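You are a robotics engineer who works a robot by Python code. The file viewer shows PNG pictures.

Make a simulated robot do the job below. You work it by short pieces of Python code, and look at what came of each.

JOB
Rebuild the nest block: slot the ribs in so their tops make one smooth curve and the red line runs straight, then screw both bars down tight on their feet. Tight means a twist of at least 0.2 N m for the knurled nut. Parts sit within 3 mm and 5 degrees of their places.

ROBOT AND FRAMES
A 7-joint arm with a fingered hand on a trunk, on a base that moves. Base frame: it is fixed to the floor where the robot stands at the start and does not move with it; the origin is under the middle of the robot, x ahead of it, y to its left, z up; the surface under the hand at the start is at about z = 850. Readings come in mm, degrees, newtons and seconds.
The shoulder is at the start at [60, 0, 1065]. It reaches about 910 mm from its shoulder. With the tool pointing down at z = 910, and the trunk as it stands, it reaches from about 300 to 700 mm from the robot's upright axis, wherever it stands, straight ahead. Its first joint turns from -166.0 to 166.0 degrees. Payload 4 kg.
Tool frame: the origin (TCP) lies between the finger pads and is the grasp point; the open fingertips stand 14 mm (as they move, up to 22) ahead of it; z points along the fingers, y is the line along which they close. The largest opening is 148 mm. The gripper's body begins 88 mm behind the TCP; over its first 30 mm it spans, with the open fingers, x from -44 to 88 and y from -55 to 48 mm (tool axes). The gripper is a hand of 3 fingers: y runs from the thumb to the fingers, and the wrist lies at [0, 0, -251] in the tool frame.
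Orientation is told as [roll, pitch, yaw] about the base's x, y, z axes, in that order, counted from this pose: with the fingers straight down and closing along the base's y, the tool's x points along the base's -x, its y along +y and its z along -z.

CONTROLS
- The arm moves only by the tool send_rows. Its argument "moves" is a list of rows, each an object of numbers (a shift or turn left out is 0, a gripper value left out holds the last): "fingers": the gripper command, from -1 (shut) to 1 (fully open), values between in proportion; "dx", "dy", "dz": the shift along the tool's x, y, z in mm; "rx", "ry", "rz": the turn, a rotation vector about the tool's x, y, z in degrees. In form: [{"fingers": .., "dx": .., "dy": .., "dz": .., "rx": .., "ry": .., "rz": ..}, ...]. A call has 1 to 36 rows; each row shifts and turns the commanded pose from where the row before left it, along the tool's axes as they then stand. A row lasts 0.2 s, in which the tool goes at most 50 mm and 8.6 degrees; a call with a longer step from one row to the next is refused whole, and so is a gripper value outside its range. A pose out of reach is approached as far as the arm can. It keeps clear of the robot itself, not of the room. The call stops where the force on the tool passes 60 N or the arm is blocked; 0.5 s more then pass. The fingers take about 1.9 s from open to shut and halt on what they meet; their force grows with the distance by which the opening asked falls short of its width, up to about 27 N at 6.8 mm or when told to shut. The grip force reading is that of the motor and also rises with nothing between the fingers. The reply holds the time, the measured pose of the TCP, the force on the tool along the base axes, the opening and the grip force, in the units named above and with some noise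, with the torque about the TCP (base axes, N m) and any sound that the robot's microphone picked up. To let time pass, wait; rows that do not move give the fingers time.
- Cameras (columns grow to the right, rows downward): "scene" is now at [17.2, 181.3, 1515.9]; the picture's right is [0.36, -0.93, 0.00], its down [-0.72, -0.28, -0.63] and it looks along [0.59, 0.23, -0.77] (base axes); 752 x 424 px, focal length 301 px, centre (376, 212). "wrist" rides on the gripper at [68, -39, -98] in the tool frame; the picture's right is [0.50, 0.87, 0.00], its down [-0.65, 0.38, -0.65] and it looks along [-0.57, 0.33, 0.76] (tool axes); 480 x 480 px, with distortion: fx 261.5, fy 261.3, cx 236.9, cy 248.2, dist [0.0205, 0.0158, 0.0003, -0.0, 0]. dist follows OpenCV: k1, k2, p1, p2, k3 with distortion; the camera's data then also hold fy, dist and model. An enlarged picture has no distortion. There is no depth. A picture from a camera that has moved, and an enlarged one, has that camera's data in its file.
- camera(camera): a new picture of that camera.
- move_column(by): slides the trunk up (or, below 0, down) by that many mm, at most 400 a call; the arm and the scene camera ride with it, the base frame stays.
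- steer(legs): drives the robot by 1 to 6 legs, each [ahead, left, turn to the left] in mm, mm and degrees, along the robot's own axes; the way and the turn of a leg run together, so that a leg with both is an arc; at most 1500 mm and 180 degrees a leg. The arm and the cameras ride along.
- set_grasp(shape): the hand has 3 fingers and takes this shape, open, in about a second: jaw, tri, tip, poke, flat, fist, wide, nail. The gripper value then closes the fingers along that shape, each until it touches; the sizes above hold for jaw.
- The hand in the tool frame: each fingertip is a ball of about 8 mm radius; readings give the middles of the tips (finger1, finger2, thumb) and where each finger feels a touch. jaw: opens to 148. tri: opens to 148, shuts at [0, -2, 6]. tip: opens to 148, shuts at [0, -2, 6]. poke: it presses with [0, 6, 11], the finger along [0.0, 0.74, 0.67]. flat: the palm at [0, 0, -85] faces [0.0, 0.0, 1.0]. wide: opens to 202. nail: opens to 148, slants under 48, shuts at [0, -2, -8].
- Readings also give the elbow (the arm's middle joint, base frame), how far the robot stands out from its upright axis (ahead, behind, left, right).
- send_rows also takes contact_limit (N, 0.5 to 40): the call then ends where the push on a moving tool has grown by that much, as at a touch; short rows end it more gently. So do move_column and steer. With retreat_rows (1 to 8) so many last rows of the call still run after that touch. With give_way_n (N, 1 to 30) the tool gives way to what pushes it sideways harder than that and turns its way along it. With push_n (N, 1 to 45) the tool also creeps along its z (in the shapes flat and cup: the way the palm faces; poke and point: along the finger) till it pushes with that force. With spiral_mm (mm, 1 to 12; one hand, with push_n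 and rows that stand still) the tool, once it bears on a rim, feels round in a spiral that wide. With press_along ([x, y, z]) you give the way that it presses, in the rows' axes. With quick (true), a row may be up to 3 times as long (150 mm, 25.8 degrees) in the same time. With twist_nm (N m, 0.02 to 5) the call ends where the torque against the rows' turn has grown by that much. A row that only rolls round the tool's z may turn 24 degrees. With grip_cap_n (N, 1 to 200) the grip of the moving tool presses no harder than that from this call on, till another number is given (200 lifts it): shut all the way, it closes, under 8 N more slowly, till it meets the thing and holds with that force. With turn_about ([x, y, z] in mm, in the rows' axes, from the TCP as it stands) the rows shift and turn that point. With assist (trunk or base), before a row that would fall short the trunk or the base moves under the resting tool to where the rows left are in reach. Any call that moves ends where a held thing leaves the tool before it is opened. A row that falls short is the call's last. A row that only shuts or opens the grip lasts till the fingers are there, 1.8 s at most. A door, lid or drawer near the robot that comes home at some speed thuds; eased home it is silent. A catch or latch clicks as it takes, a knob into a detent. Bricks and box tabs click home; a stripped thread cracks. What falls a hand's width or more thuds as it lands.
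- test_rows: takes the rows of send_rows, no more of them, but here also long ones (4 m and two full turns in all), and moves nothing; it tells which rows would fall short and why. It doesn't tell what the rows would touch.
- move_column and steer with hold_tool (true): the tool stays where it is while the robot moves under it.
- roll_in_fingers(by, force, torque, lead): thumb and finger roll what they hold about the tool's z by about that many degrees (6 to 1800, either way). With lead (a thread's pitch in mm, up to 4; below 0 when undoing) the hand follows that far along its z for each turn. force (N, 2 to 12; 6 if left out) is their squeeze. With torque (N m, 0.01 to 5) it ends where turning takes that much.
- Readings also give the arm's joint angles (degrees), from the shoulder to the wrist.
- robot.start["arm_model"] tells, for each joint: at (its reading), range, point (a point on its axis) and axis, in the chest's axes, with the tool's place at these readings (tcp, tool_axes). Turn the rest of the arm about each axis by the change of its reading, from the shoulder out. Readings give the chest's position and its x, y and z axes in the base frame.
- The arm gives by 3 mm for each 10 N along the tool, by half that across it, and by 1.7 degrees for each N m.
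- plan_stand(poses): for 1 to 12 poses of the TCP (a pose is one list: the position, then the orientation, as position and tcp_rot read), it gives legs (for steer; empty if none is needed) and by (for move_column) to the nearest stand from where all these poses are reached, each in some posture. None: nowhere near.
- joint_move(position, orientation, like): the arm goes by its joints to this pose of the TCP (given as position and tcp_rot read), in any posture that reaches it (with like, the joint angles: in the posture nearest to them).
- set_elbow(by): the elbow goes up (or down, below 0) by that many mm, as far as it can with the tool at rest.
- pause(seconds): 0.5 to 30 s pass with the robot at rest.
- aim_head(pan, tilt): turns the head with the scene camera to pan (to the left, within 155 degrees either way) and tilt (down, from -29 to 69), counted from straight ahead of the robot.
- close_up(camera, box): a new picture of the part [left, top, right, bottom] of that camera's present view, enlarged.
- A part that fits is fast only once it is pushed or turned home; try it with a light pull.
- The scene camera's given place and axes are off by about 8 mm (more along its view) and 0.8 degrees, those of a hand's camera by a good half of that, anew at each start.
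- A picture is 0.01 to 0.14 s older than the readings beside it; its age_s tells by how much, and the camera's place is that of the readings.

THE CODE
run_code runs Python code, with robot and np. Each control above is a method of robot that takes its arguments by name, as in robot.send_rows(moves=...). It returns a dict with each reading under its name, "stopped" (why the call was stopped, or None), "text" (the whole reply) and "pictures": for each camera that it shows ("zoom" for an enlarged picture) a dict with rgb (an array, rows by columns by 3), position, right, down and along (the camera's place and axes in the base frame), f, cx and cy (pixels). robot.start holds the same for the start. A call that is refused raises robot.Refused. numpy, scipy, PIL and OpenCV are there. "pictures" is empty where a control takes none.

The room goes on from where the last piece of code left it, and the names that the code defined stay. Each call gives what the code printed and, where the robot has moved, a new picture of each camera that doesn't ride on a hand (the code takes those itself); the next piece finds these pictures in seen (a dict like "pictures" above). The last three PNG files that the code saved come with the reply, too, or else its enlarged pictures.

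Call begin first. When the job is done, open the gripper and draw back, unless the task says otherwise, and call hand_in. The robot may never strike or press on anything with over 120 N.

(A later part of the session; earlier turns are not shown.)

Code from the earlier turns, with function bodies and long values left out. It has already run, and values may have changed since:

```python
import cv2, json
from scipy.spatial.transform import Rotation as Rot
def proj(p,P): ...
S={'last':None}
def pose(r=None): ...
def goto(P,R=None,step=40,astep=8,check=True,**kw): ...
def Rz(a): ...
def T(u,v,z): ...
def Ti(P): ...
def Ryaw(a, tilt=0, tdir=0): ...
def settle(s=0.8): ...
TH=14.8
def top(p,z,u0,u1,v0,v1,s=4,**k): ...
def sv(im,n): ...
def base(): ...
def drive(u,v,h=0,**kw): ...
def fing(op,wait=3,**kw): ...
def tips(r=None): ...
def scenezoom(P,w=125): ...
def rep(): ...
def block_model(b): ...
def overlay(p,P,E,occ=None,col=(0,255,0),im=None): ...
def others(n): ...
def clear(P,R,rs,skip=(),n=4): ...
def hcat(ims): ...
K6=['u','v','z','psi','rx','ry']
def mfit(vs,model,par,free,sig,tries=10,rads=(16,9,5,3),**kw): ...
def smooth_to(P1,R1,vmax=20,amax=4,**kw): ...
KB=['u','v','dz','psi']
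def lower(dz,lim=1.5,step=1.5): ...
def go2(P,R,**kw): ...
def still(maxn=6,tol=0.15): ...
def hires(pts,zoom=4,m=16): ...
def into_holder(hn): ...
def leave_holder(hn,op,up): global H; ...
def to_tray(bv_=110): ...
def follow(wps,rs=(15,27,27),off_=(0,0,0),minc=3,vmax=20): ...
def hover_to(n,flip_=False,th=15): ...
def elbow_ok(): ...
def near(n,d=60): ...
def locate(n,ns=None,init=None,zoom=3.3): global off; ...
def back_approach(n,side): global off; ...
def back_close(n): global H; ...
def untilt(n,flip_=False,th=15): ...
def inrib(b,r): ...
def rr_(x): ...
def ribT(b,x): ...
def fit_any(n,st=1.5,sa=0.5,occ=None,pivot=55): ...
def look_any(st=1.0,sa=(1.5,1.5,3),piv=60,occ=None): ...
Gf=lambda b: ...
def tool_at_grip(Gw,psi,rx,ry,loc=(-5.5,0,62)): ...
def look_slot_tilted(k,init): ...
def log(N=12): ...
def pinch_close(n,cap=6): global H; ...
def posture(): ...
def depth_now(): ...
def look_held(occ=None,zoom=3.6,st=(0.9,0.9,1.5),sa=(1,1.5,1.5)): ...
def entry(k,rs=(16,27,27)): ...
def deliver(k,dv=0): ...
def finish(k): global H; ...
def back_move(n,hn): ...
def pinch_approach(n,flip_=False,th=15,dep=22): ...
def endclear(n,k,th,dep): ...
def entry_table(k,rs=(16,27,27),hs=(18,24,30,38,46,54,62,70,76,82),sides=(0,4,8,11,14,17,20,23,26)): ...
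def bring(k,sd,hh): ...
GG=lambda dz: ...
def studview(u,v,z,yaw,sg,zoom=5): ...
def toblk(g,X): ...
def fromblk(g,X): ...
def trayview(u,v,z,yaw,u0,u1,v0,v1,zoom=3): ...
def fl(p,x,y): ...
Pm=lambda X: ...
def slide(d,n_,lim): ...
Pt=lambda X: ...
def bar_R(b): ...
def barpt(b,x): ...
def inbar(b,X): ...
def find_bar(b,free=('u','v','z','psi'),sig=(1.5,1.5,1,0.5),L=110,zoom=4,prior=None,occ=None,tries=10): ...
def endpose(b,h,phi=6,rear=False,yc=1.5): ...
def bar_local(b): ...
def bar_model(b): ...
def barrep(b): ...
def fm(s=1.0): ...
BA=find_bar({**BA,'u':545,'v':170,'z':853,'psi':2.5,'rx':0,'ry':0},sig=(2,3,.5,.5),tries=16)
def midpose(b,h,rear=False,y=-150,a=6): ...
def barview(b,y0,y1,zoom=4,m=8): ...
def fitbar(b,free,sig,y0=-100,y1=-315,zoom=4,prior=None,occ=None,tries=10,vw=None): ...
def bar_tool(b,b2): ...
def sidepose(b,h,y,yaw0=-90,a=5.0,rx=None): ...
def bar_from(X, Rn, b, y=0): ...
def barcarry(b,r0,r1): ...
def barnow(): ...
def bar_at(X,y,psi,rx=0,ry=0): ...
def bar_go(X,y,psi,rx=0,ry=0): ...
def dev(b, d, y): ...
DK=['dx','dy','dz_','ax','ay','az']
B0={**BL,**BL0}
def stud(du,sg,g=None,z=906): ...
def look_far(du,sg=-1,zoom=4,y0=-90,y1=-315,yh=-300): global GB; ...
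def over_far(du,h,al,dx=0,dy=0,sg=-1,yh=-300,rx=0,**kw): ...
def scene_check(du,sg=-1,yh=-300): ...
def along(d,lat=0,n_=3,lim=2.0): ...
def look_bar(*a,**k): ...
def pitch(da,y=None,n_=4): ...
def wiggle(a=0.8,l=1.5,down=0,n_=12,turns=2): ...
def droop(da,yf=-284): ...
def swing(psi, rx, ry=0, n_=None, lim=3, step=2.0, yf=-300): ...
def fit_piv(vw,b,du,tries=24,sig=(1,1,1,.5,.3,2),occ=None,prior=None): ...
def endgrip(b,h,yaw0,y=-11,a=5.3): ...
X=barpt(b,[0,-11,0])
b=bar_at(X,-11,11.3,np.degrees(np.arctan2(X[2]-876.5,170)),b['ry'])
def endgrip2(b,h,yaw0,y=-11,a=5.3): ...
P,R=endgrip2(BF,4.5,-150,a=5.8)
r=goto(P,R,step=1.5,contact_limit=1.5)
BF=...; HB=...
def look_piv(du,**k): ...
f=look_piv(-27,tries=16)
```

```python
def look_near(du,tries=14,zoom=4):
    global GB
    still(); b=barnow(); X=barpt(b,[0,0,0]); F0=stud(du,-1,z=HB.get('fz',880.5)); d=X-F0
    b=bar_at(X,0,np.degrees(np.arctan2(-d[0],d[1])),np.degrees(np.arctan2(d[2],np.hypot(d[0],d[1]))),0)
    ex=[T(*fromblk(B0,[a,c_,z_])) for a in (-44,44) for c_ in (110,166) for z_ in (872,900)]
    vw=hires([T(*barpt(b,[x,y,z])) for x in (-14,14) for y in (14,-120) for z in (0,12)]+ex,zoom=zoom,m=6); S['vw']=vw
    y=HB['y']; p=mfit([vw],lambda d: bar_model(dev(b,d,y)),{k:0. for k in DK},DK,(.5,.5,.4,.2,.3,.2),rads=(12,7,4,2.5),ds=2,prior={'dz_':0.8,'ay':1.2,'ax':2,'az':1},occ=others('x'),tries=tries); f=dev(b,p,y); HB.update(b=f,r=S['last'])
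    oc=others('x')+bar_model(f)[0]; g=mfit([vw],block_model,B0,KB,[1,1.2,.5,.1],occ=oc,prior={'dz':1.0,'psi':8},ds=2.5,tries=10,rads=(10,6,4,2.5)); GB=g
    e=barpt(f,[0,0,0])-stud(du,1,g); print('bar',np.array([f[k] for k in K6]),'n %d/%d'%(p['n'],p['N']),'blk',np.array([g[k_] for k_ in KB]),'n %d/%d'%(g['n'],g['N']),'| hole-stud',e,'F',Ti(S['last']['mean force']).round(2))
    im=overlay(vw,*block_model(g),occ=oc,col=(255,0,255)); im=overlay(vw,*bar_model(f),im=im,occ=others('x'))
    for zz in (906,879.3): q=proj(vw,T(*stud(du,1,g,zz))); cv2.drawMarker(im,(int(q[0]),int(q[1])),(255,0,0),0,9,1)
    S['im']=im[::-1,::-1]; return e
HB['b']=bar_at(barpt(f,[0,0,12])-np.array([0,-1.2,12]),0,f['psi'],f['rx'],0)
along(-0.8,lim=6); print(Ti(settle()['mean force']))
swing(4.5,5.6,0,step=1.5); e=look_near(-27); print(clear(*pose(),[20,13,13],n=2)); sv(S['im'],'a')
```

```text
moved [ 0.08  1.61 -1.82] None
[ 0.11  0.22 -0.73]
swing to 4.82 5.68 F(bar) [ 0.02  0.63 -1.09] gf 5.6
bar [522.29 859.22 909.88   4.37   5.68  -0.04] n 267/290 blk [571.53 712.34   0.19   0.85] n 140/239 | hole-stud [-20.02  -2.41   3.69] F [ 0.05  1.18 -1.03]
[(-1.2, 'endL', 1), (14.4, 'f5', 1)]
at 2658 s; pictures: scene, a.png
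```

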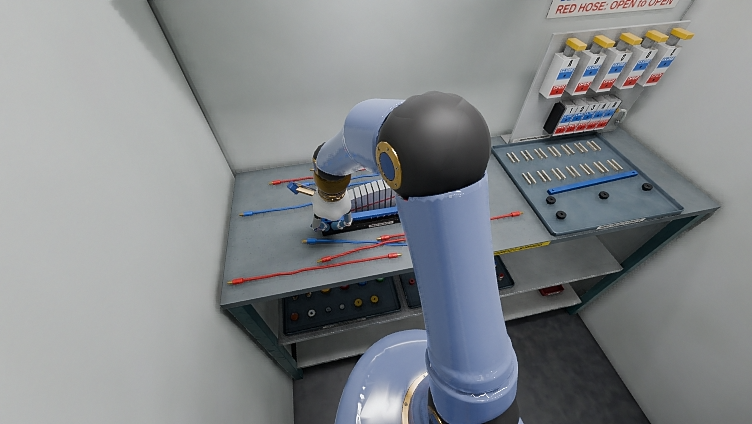

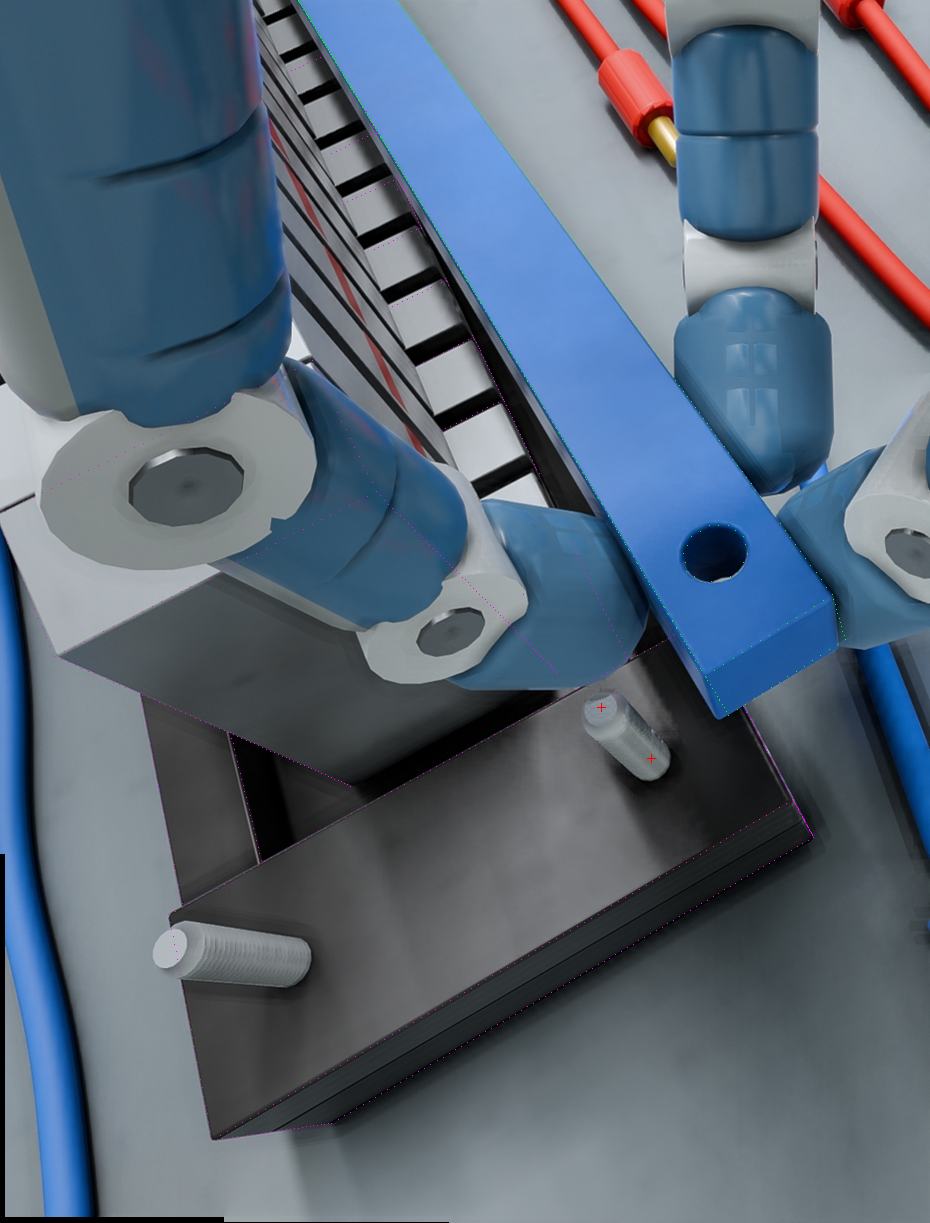

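```python
def lean(da,n_=5):
    b=barnow(); c=T(*barpt(b,[0,HB['y'],4])); P,R=pose(); D=Rz(TH+b['psi'])@Rot.from_euler('x',da,degrees=True).as_matrix()@Rz(-TH-b['psi'])
    r=goto(c+D@(P-c),D@R,step=3,astep=abs(da)/n_+1e-3,contact_limit=3); still(); X=barpt(barnow(),[0,HB['y'],4]); HB.update(b=bar_from(X-bar_R(b)@np.array([0,0,4.]),bar_R(b),b,HB['y']),r=S['last'])
P,R=pose(); goto(P+T(0,1,1.5),R); lean(-7); e=look_near(-27); print(clear(*pose(),[20,13,13],n=2)); barrep(HB['b'])
P,R=pose(); print(clear(P+T(-e[0],-e[1],0),R,[20,13,13],n=2),clear(P+T(-e[0],-e[1],-e[2]-20),R,[24,13,13],n=2)); sv(S['im'],'a')
```

```text
bar [523.35 858.71 910.27   4.14   6.07  -0.35] n 259/287 blk [571.33 711.85  -0.22   0.94] n 156/241 | hole-stud [-18.52  -2.37   4.49] F [ 0.03 -1.26 -1.23]
[(2.3, 'endL', 1), (18.2, 'f5', 1)]
tips [[14.7, -9.4, 8.5], [-12.9, -15.3, 7.1], [-12.7, 1.1, 4.1]] touch [[8.9, -9.9, 8.4], [-6.3, -16.2, 7.5], [-6.3, 2.2, 3.5]] gf 6.0 op 17.1 F [ 0.03 -1.26 -1.23] M [-0.01 -0.01 -0.04]
[(3.9, 'endL', 2), (14.3, 'f5', 12)] [(-2.4, 'blkL', 22), (4.3, 'endL', 2)]
at 2662 s; pictures: scene, a.png
```

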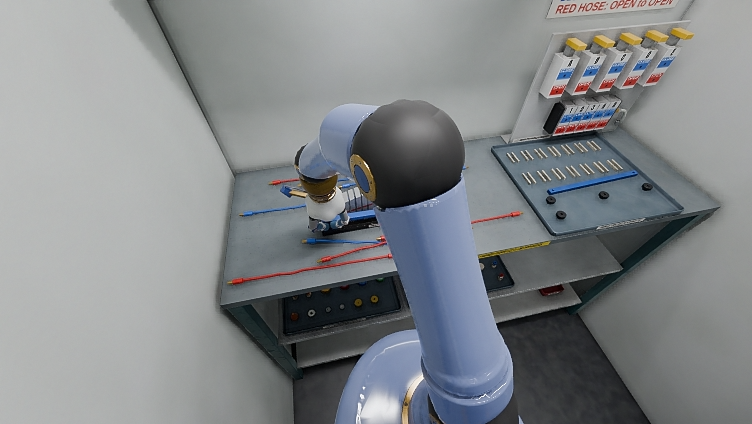

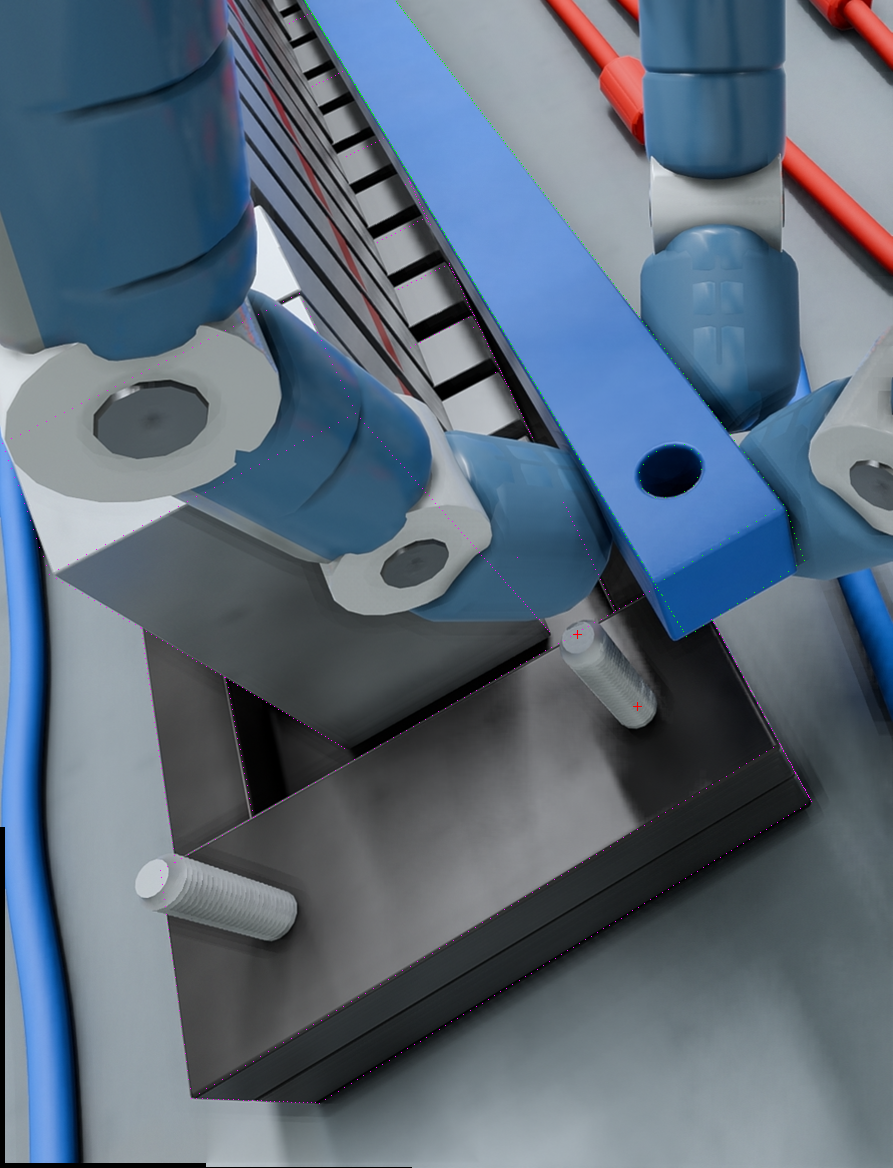

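```python
def shift(d,lim=3,step=1.5):
    P,R=pose(); r=goto(P+T(*d),R,step=step,contact_limit=lim); settle(0.6); return r['stopped']
shift([-e[0]-4,0.5,0]); e=look_near(-27)
for i in range(4):
    if abs(e[0])<0.5 and 1<e[2]<5: break
    F=Ti(S['last']['mean force']); shift([-e[0],0.3*np.clip(F[1]+1.0,-1,2),np.clip(2.8-e[2],-3,3)]); e=look_near(-27)
barrep(HB['b']); sv(S['im'],'a')
```

```text
bar [539.99 859.95 912.     1.28   5.94  -2.8 ] n 265/310 blk [572.03 711.6   -0.19   0.73] n 202/239 | hole-stud [-3.13 -1.    6.19] F [-0.18 -1.88 -1.04]
bar [541.41 860.25 909.93   0.73   5.51  -3.02] n 259/308 blk [570.4  711.66   0.06   0.67] n 172/241 | hole-stud [-0.24 -0.78  3.86] F [ 0.15 -0.28 -1.19]
tips [[14.3, -9.1, 6.0], [-13.0, -17.6, 6.6], [-13.3, -1.1, 2.9]] touch [[7.7, -9.6, 6.5], [-8.3, -17.9, 6.3], [-7.6, -0.6, 2.5]] gf 5.6 op 15.8 F [ 0.15 -0.28 -1.19] M [-0.02 -0.   -0.09]
at 2667 s; pictures: scene, a.png
```

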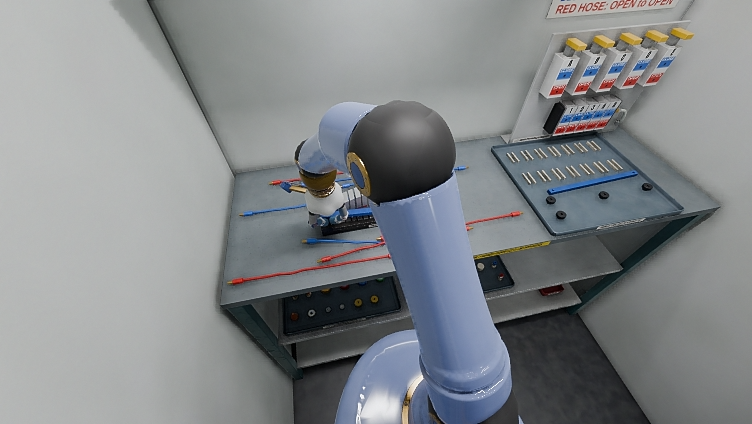

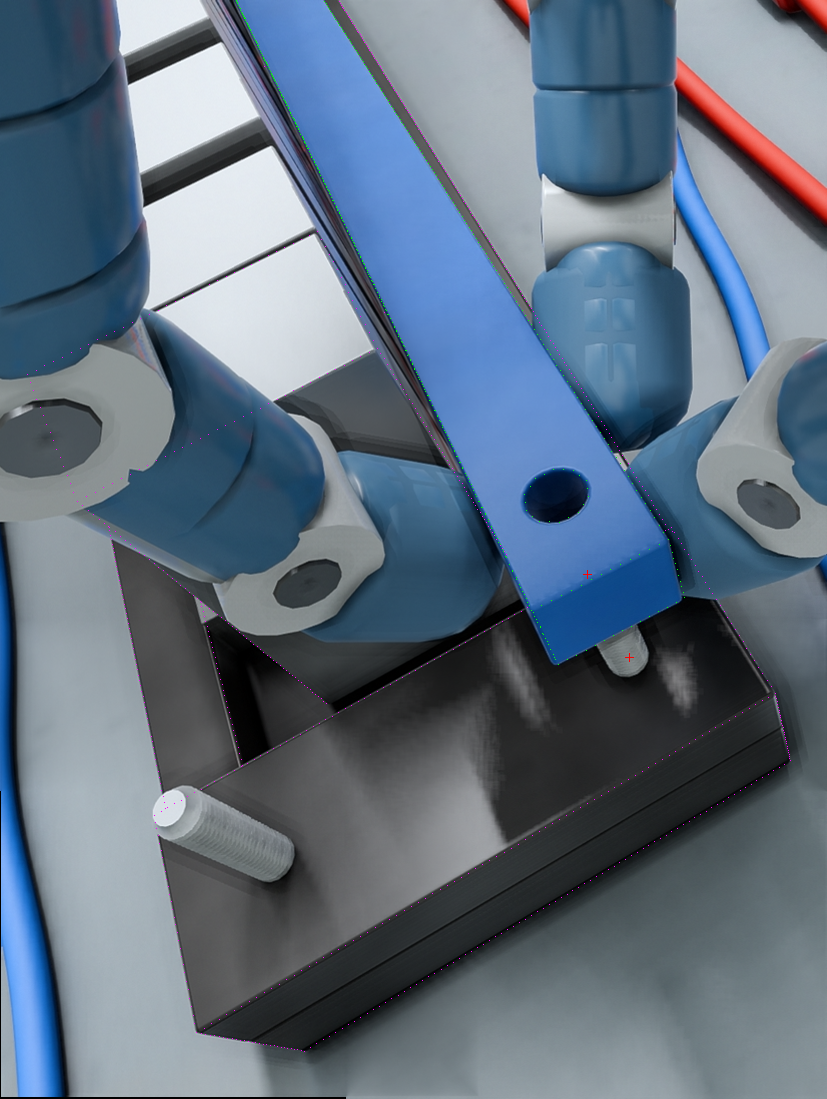

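```python
st=lower(e[2]+6,lim=1.5,step=0.8); e=look_near(-27); barrep(HB['b'])
if e[2]<-3:
    st=lower(14,lim=1.5,step=1.0); e=look_near(-27); barrep(HB['b']); rep()
sv(S['im'],'a')
```

```text
lowered 9.4 stop None F [-0.3  -0.18 -1.05]
bar [542.93 860.85 901.12   0.74   3.97  -2.9 ] n 191/250 blk [571.99 711.84   0.72   0.79] n 134/231 | hole-stud [ 0.01 -0.3  -5.61] F [-0.07  0.01 -1.06]
tips [[14.5, -9.3, 5.9], [-12.8, -17.8, 6.3], [-13.2, -1.2, 3.0]] touch [[8.4, -10.1, 6.8], [-7.5, -18.8, 6.4], [-7.1, -1.4, 4.2]] gf 6.5 op 15.6 F [-0.07  0.01 -1.06] M [ 0.    0.04 -0.08]
lowered 6.5 stop stopped in row 8: the force on the tool changed by as much as was asked; the commanded pose now lies on the row's line, as far along as the tool got F [-0.24  0.65 -1.18]
bar [544.29 861.49 894.43   0.71   2.97  -6.85] n 155/209 blk [572.39 711.67  -0.71   0.73] n 127/210 | hole-stud [  0.82   0.48 -10.86] F [-0.01  0.02 -0.98]
tips [[14.0, -10.4, 3.8], [-13.2, -18.9, 5.9], [-13.7, -2.3, 3.0]] touch [[7.4, -11.0, 4.6], [-8.3, -19.1, 6.6], [-8.1, -1.6, 2.0]] gf 6.3 op 16.5 F [-0.01  0.02 -0.98] M [-0.01  0.05 -0.02]
16.5 gf 6.3 F [-0.  0. -1.] tips [[557.9, 851.0, 899.4], [530.7, 842.3, 897.7], [530.3, 859.0, 895.6]] touch [[551.3, 850.3, 899.3], [535.5, 842.0, 899.0], [536.0, 859.7, 895.4]]
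at 2675 s; pictures: scene, a.png
```

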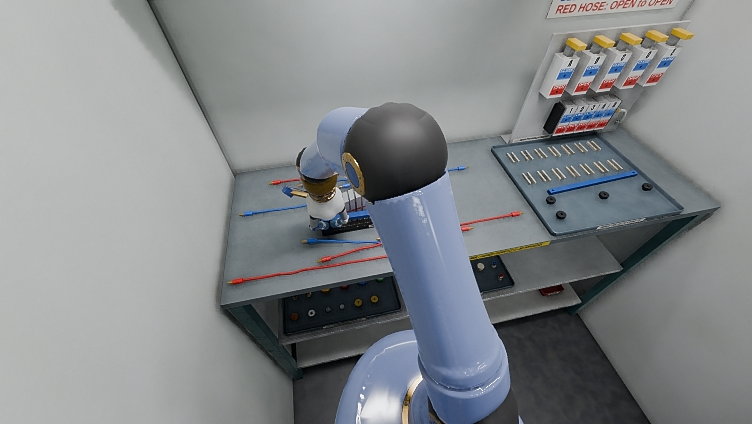

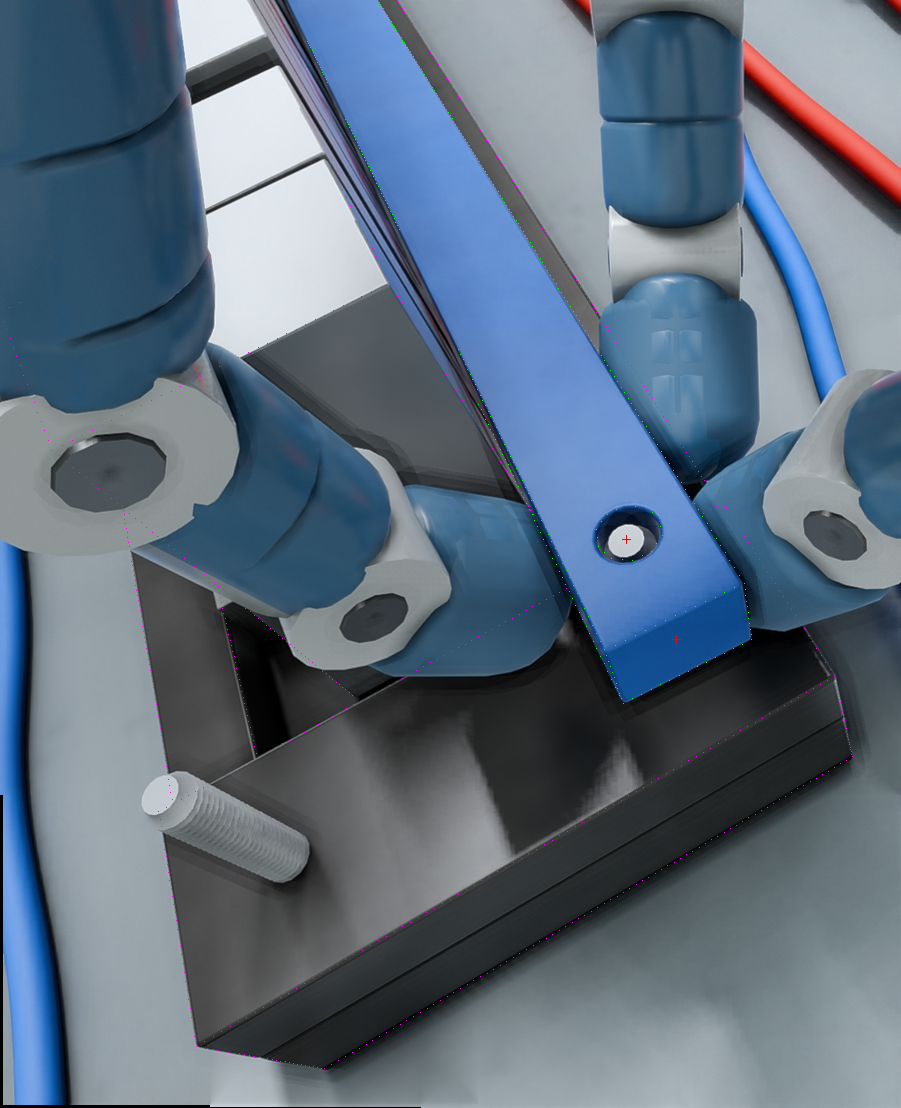

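```python
st=lower(6,lim=2,step=1.0); still(); rep()
fing(28,5); still(); rep()
P,R=pose(); r=goto(P+T(0,3,62),R,step=3,contact_limit=2); still()
fing(100,3,grip_cap_n=200); still()
z=scenezoom(T(560,712,915),w=135); sv(z['rgb'],'b')
w=hires([T(*fromblk(B0,[a,c_,z_])) for a in (-50,44) for c_ in (40,166) for z_ in (872,900)],zoom=3.5,m=6); sv(w['rgb'][::-1,::-1],'a')
```

```text
lowered 4.2 stop stopped in row 6: the force on the tool changed by as much as was asked; the commanded pose now lies on the row's line, as far along as the tool got F [-0.07  0.84 -0.98]
16.6 gf 5.9 F [ 0.2  1.2 -1. ] tips [[557.4, 851.4, 895.8], [530.3, 842.6, 894.2], [529.9, 859.3, 892.0]] touch [[551.9, 851.0, 896.1], [534.4, 842.0, 894.7], [535.0, 859.5, 893.2]]
28.7 gf 0.0 F [-0.5 -0.2  2.3] tips [[559.7, 849.1, 897.3], [527.6, 829.9, 891.0], [524.9, 864.2, 890.0]] touch [None, None, [528.9, 868.1, 881.0]]
at 2688 s; pictures: scene, b.png, a.png
```

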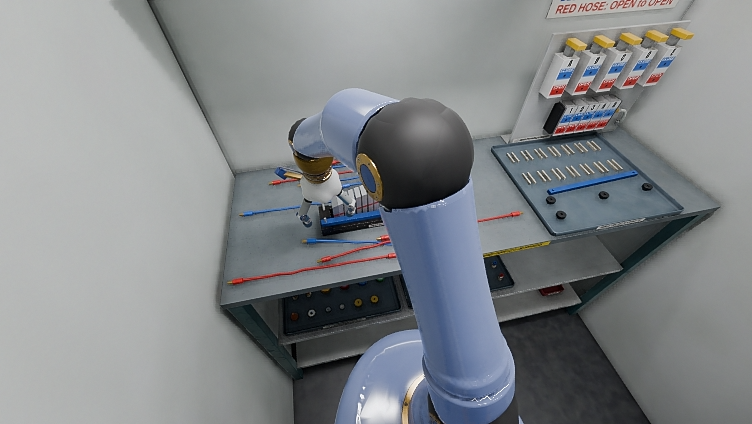

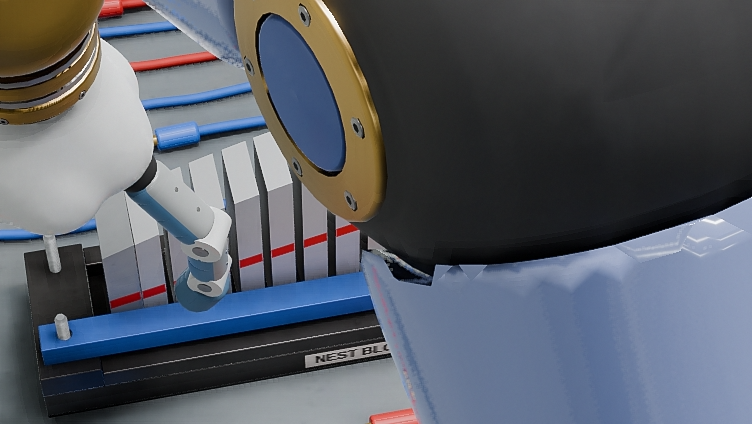

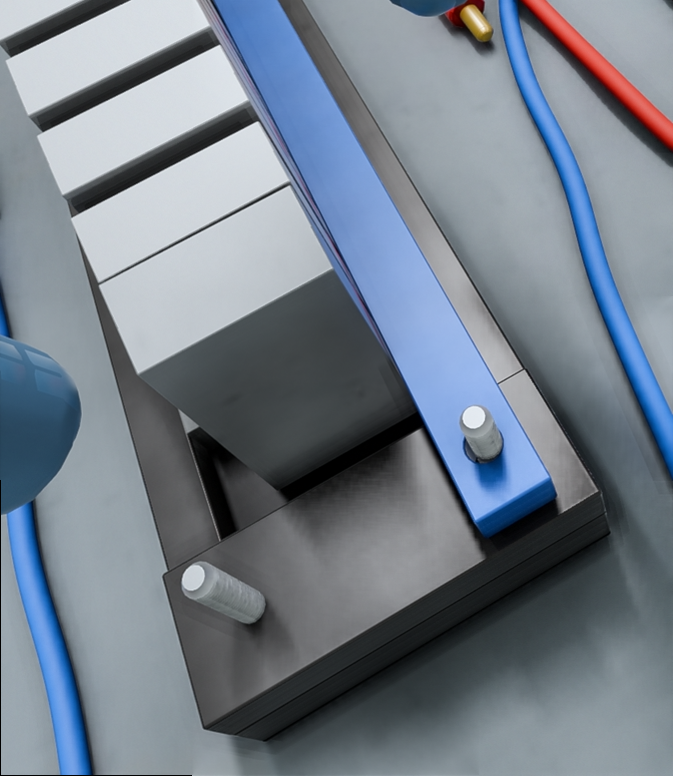

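```python
P,R=pose(); smooth_to(P+T(0,0,60),R); go2(T(500,720,1030),Ryaw(-90),vmax=25,amax=6); posture()
r=drive(10,170); still(); print(base(),r['stopped'],S['last']['joint angles'])
BA={**BA,'u':543.2,'v':169.3,'z':853,'psi':3.6,'rx':0,'ry':0}
go2(*sidepose(BA,80,-65),vmax=25); fing(32,4); go2(*sidepose(BA,28,-65),vmax=12); still()
BA=fitbar(BA,['u','v','z','psi'],(2,2,.5,.5),y0=14,y1=-250,zoom=3,prior={'z':0.8},tries=16); barrep(BA); sv(hcat([S['im'],top(S['wp'],870.3,470,580,250,140,s=5)]),'a')
```

```text
(array([ 11.58, 175.77]), -1.200000000000001) None [-1.1, 16.6, 3.7, 97.5, -1.0, 65.8, 3.9]
{'u': 543.72, 'v': 168.42, 'z': 853.17, 'psi': 3.48, 'rx': 0.0, 'ry': 0.0, 'med': 0.15, 'n': 380.0, 'N': 439.0, 'sc': 104.51}
tips [[17.3, -43.6, 29.6], [17.4, -83.8, 29.0], [-19.0, -63.4, 28.6]] touch [None, None, None] gf 0.1 op 32.1 F [ 0.   -0.54  0.08] M [-0.02 -0.01 -0.01]
at 2707 s; pictures: scene, a.png
```

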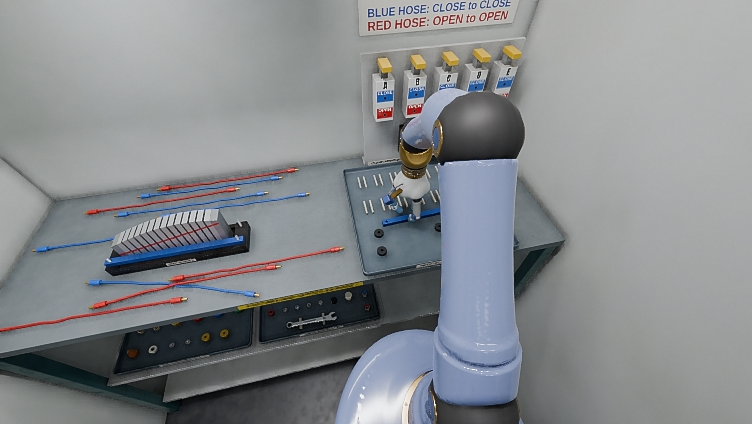

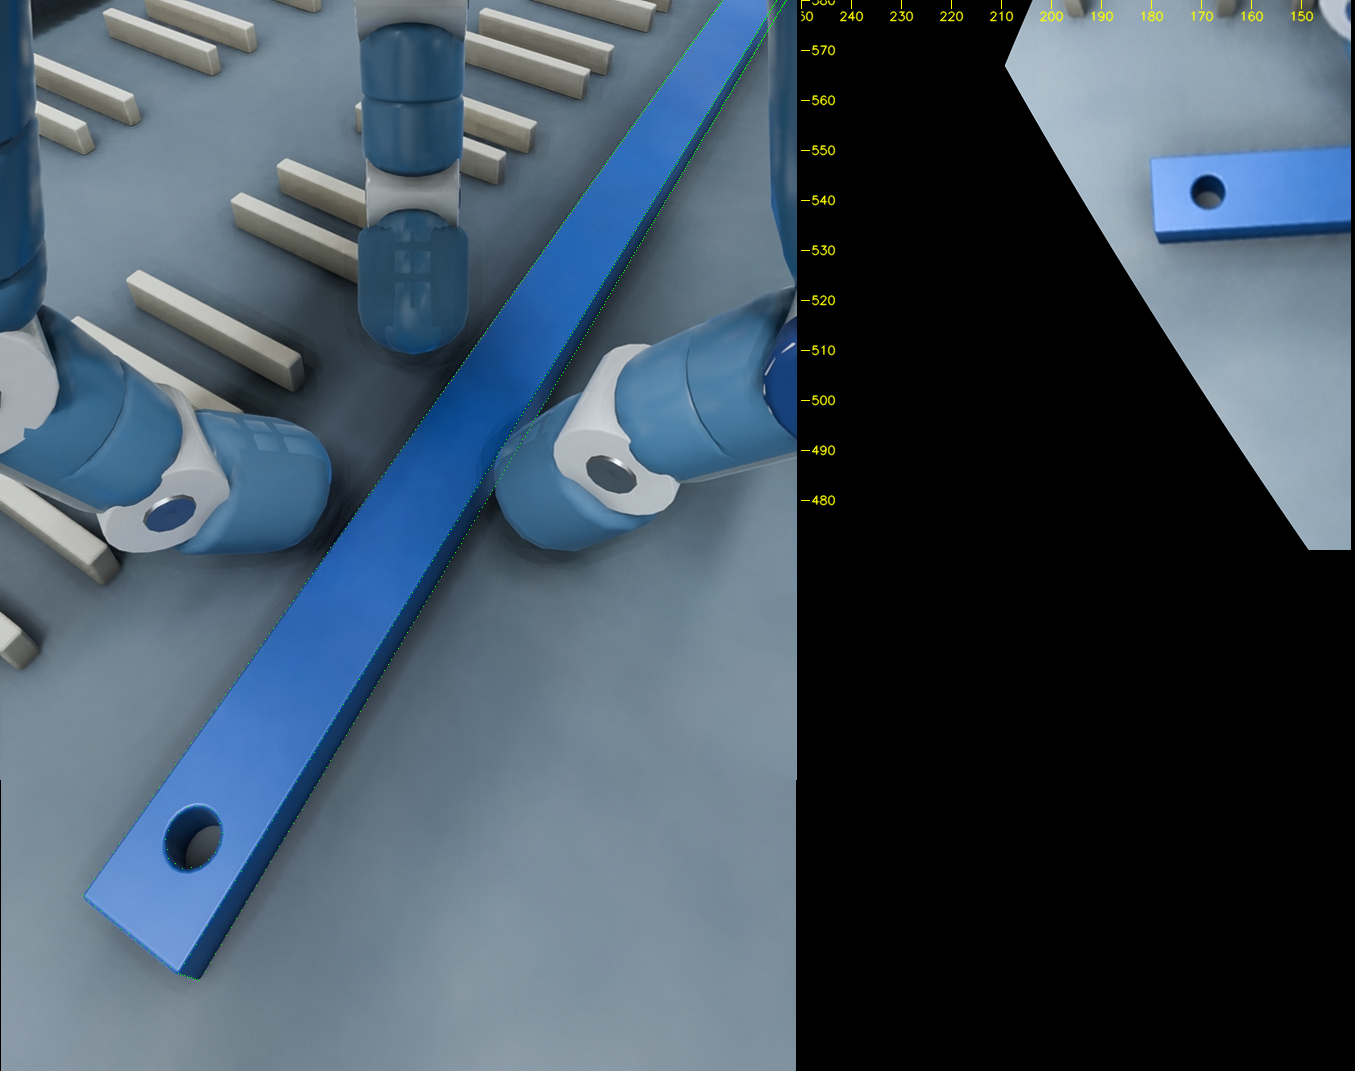

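```python
go2(*sidepose(BA,15,-65),vmax=6); still(); st=lower(8,lim=2.5,step=1); still()
fing(26,2,grip_cap_n=6); fing(8,6,grip_cap_n=6); settle(1); still()
BA=fitbar(BA,['u','v','psi'],(2,1,.7),y0=14,y1=-250,zoom=3,tries=14); barrep(BA)
P,R=pose(); goto(P+[0,0,6],R,step=1.5); r=fm()
if r['mean force'][2]>-0.7: raise RuntimeError('no hold')
P,R=pose(); goto(P+[0,0,13],R,step=1.5); fm(); still()
BA=fitbar({**BA,'z':BA['z']+24,'rx':4.4},K6[:5],(2,1,1,.7,.5),y0=14,y1=-250,zoom=3,tries=16,prior={'z':0.5,'rx':1}); barrep(BA)
b2={**BA,'u':503.5,'v':219,'psi':10.0,'z':877}
smooth_to(*bar_tool(BA,b2),vmax=5,amax=1); still()
BA=fitbar(b2,K6[:5],(1,1,1,.7,.3),y0=14,y1=-250,zoom=3,tries=16,prior={'z':0.7,'rx':1}); barrep(BA)
sv(hcat([S['im'],top(S['wp'],870.5,460,560,250,150,s=5)]),'a')
```

```text
lowered 3.7 stop stopped in row 7: the force on the tool changed by as much as was asked; the commanded pose now lies on the row's line, as far along as the tool got F [0.12 0.19 1.23]
{'u': 541.1, 'v': 169.2, 'z': 853.17, 'psi': 3.85, 'rx': 0.0, 'ry': 0.0, 'med': 0.14, 'n': 317.0, 'N': 356.0, 'sc': 90.52}
tips [[15.9, -52.2, 12.0], [15.9, -80.6, 12.3], [-11.8, -65.9, 10.2]] touch [[8.7, -51.8, 11.8], [10.4, -80.5, 11.6], [-7.3, -66.6, 10.3]] gf 5.8 op 25.6 F [ 0.15  0.14 -0.23] M [-0.    0.02  0.03]
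F [ 0.09  0.01 -1.19] M [0.04 0.02 0.02] gf 6.1 op 25.5 z 875.0
F [-0.09 -0.27 -1.6 ] M [ 0.04 -0.02 -0.02] gf 6.0 op 25.9 z 887.8
{'u': 541.14, 'v': 170.01, 'z': 876.42, 'psi': 3.81, 'rx': 4.37, 'ry': 0.0, 'med': 0.3, 'n': 352.0, 'N': 399.0, 'sc': 97.92}
tips [[15.8, -51.7, 11.8], [15.1, -81.0, 13.2], [-11.5, -65.9, 11.0]] touch [[9.0, -52.5, 11.4], [9.4, -80.7, 13.5], [-6.6, -65.8, 11.5]] gf 6.3 op 25.9 F [ 0.33 -0.23 -0.98] M [0.02 0.03 0.  ]
{'u': 503.42, 'v': 218.54, 'z': 877.33, 'psi': 10.15, 'rx': 4.5, 'ry': 0.0, 'med': 0.24, 'n': 344.0, 'N': 396.0, 'sc': 97.53}
tips [[15.9, -51.7, 11.9], [15.1, -81.0, 13.3], [-11.5, -65.9, 10.9]] touch [[9.7, -52.2, 11.5], [9.9, -80.8, 13.5], [-6.2, -66.0, 11.2]] gf 5.6 op 25.9 F [-0.01  0.13 -1.26] M [ 0.    0.01 -0.01]
at 2728 s; pictures: scene, a.png
```

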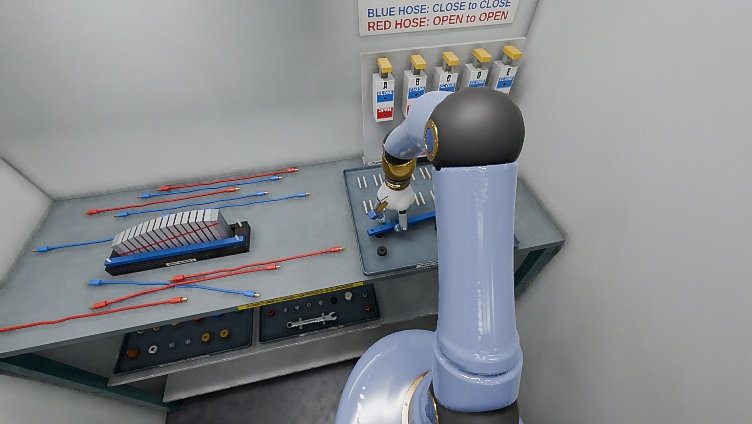

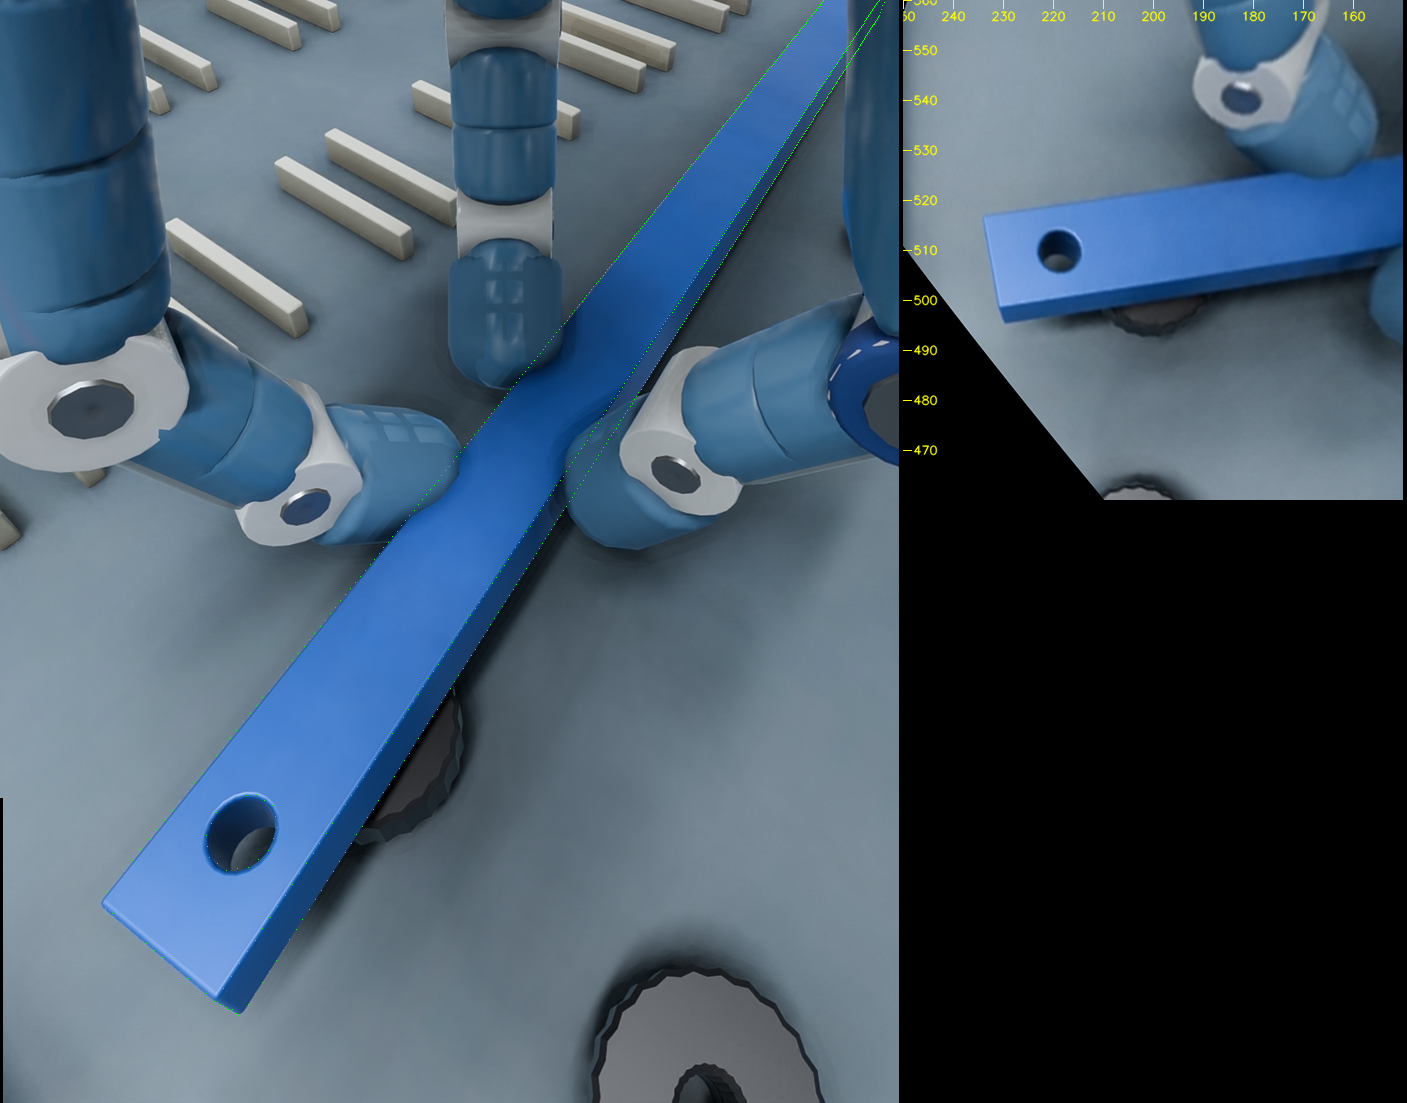

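```python
st=lower(6,lim=1.0,step=0.8); fm(); fing(32,4); still(); rep()
P,R=pose(); goto(P+[0,0,24],R,step=4); still()
BA=fitbar({**BA,'z':872,'rx':3.5,'ry':0},K6[:5],(1.5,1,.7,.5,.2),y0=14,y1=-250,zoom=3,tries=12,prior={'rx':1,'z':0.5})
go2(*sidepose(BA,28,-150,a=5.5),vmax=12); still()
BA=fitbar(BA,K6[:5],(1.5,1,.7,.3,.2),y0=-90,y1=-315,zoom=4,tries=10,prior={'rx':2,'z':0.7,'v':1.0}); barrep(BA)
P,R=sidepose(BA,19,-150,a=5.5); smooth_to(P,R,vmax=5); still(); barrep(BA)
P,R=sidepose(BA,5,-150,a=5.5); r=goto(P,R,step=2,contact_limit=1.5); still(); barrep(BA)
if r['stopped']: raise RuntimeError('touch')
fing(26,2,grip_cap_n=6); fing(8,6,grip_cap_n=6); settle(1); still()
BA=fitbar(BA,K6[:5],(2,1,.5,.7,.2),y0=-90,y1=-315,tries=16,prior={'rx':2,'z':0.7,'v':1}); barrep(BA)
HB=dict(b=BA,r=S['last'],y=-150)
P,R=pose(); goto(P+[0,0,7],R,step=1.5); fm(2); still(); f=look_bar(); barrep(f); sv(S['im'],'a')
```

```text
lowered 5.2 stop stopped in row 7: the force on the tool changed by as much as was asked; the commanded pose now lies on the row's line, as far along as the tool got F [ 0.11  0.19 -0.59]
F [-0.02  0.04 -0.73] M [ 0.01 -0.02  0.  ] gf 5.8 op 25.0 z 883.5
33.0 gf 0.2 F [0.3 0.  0. ] tips [[529.8, 175.9, 878.4], [536.8, 136.1, 878.9], [498.0, 150.2, 877.7]] touch [None, None, None]
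{'u': 502.88, 'v': 218.53, 'z': 871.96, 'psi': 10.25, 'rx': 3.4, 'ry': 0.0, 'med': 0.26, 'n': 371.0, 'N': 437.0, 'sc': 102.95}
{'u': 502.51, 'v': 219.09, 'z': 871.28, 'psi': 10.26, 'rx': 3.53, 'ry': 0.0, 'med': 0.43, 'n': 354.0, 'N': 383.0, 'sc': 81.6}
tips [[17.9, -131.0, 27.7], [17.8, -171.4, 28.5], [-17.9, -150.6, 27.1]] touch [None, None, None] gf 0.2 op 33.0 F [ 0.09 -0.23 -0.2 ] M [-0.03  0.02  0.03]
tips [[16.9, -130.1, 20.2], [17.1, -170.5, 20.4], [-18.7, -150.1, 19.5]] touch [None, None, None] gf 0.0 op 33.0 F [-0.33  0.08  0.33] M [ 0.   -0.02 -0.01]
tips [[18.3, -130.6, 4.4], [18.6, -171.0, 5.2], [-17.3, -150.6, 3.9]] touch [None, None, None] gf 0.0 op 33.0 F [ 0.22  0.28 -0.08] M [ 0.01 -0.    0.  ]
{'u': 502.13, 'v': 218.28, 'z': 870.58, 'psi': 10.18, 'rx': 3.31, 'ry': 0.0, 'med': 0.24, 'n': 306.0, 'N': 329.0, 'sc': 71.39}
tips [[15.0, -136.1, 6.3], [15.0, -162.8, 5.7], [-12.4, -150.6, 4.6]] touch [[9.4, -135.8, 6.5], [9.8, -163.0, 6.2], [-6.4, -150.3, 4.8]] gf 5.4 op 22.4 F [0.64 0.01 0.62] M [ 0.03 -0.02 -0.02]
F [-0.05  0.08 -1.91] M [ 0.03 -0.02  0.03] gf 6.5 op 23.0 z 880.7
bar [502.74 218.2  878.2   10.02   3.54  -1.08] far [554.83 -76.66 859.66] jump [-0.11 -0.01 -0.45  0.2  -1.11 -0.13] n 300/332
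tips [[15.7, -135.3, 5.4], [15.8, -164.2, 5.5], [-12.3, -150.6, 5.3]] touch [[9.8, -136.3, 5.5], [9.3, -164.5, 6.5], [-7.1, -150.5, 5.6]] gf 6.3 op 23.0 F [-0.01 -0.28 -1.73] M [-0.01 -0.02 -0.01]
at 2754 s; pictures: scene, a.png
```

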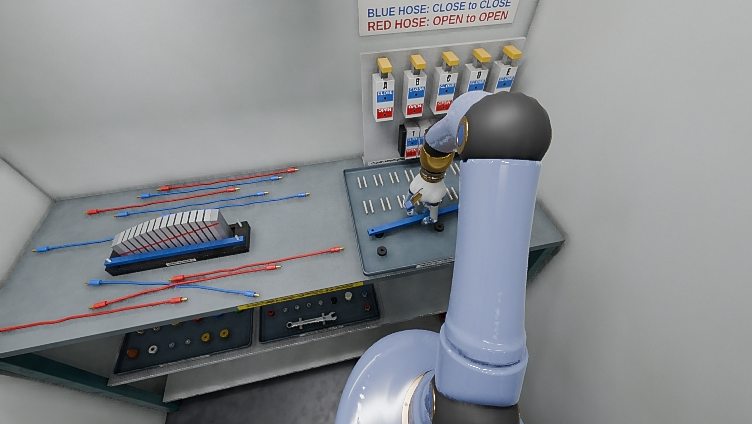

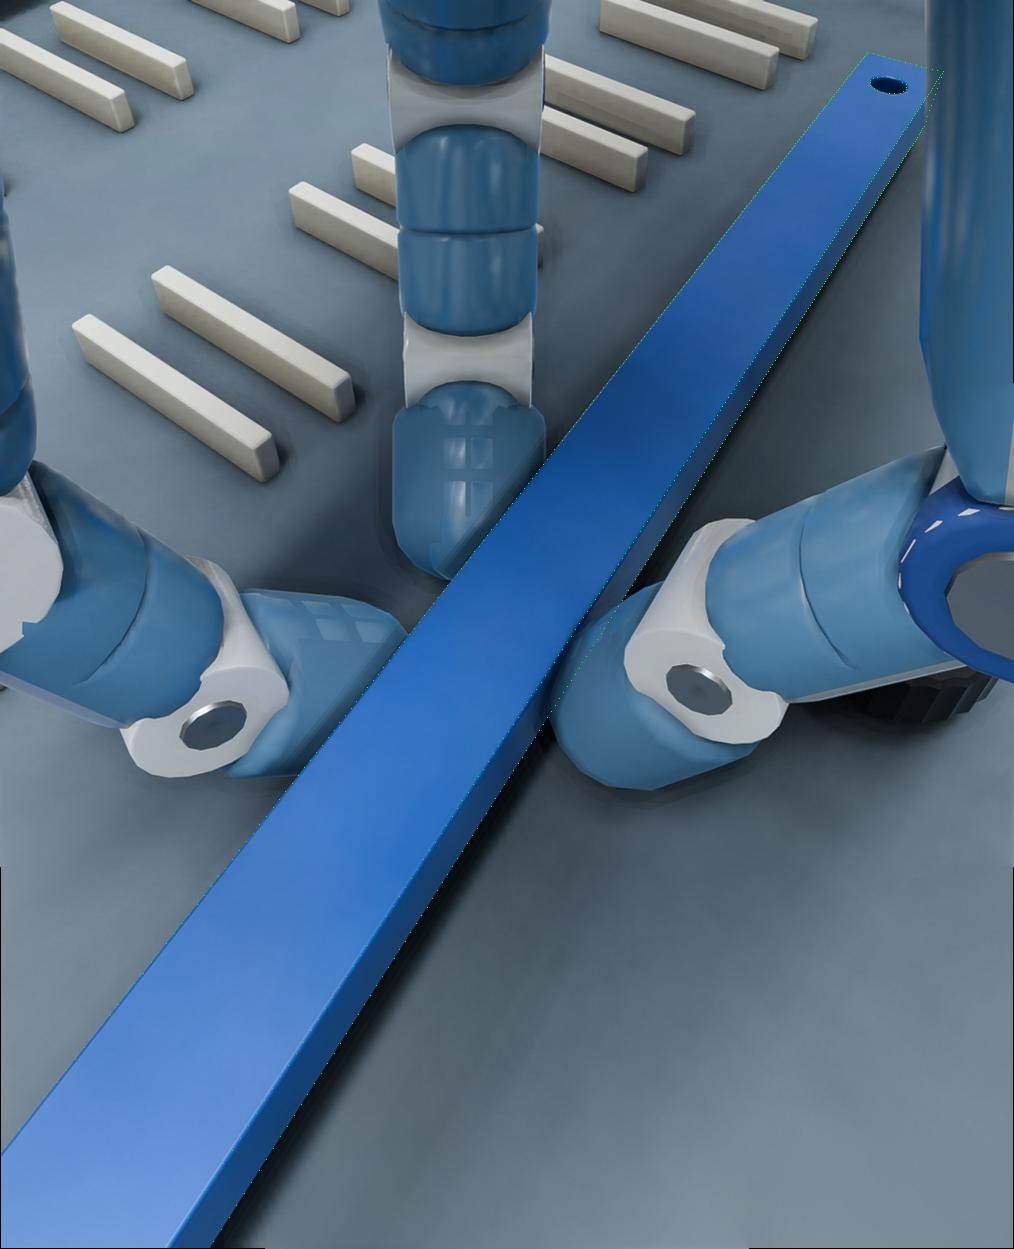

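```python
c=barpt(barnow(),[0,-150,0])
smooth_to(*bar_go([c[0],c[1],c[2]+14],-150,10,3),vmax=4,amax=1); smooth_to(*bar_go([560,base()[0][1],914],-150,0.75,0),vmax=8,amax=1.5); still(); f=look_bar()
r=drive(15,380); still(); print(base(),r['stopped'])
go2(*bar_go([670,base()[0][1],914],-150,0.75,0),vmax=10); still(); f=look_bar(); barrep(f); print(S['last']['joint angles'])
print([clear(*bar_go([670,v_,914],-150,0.75),[16,16,20],n=1) for v_ in (560,620,700)])
s_=stud(27,-1)
for al in (17,18,19,20,21,22):
    P,R=bar_go([s_[0],s_[1],879.3],-300,0.75-al); print(al,clear(P,R,[16,16,20],n=1)[0],clear(P,R,[23,23,23],n=1)[0],barpt(bar_at([s_[0],s_[1],879],-300,0.75-al),[0,-11,0]).round(0))
sv(S['wp']['rgb'][::-1,::-1],'a')
```

```text
bar [556.54 324.   917.04   1.23   0.82   0.06] far [562.97  24.1  912.74] jump [ 0.21 -0.33  0.01  0.68  0.1   0.55] n 327/349
(array([ 19.09, 378.79]), -1.4000000000000004) None
bar [667.3  529.1  912.87   0.79   0.12  -0.83] far [671.44 229.12 912.23] jump [-0.   -0.17 -0.08  0.15 -0.51  0.09] n 336/343
tips [[15.3, -138.2, 8.2], [15.0, -160.6, 6.9], [-13.3, -149.9, 6.8]] touch [[9.2, -138.2, 6.6], [9.0, -160.5, 8.0], [-6.2, -149.1, 7.0]] gf 5.8 op 23.7 F [-0.17 -0.08 -1.21] M [ 0.   -0.02 -0.01]
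[-1.6, 51.7, 1.0, 57.6, -1.7, 71.5, 0.7]
[[(32.3, 'endR', 20)], [(23.9, 'b2', 20)], [(23.4, 'f6', 20)]]
17 (-0.1, 'b3', 20) (-1.7, 'b3', 20) [681. 841. 879.]
18 (2.6, 'b3', 20) (1.1, 'b3', 20) [685. 839. 879.]
19 (5.4, 'b3', 20) (3.8, 'b3', 20) [690. 838. 879.]
20 (8.1, 'b3', 20) (6.6, 'b3', 20) [695. 836. 879.]
21 (10.9, 'b3', 20) (9.3, 'b3', 20) [700. 834. 879.]
22 (13.4, 'f6', 20) (12.1, 'b3', 20) [704. 833. 879.]
at 2770 s; pictures: scene, a.png
```

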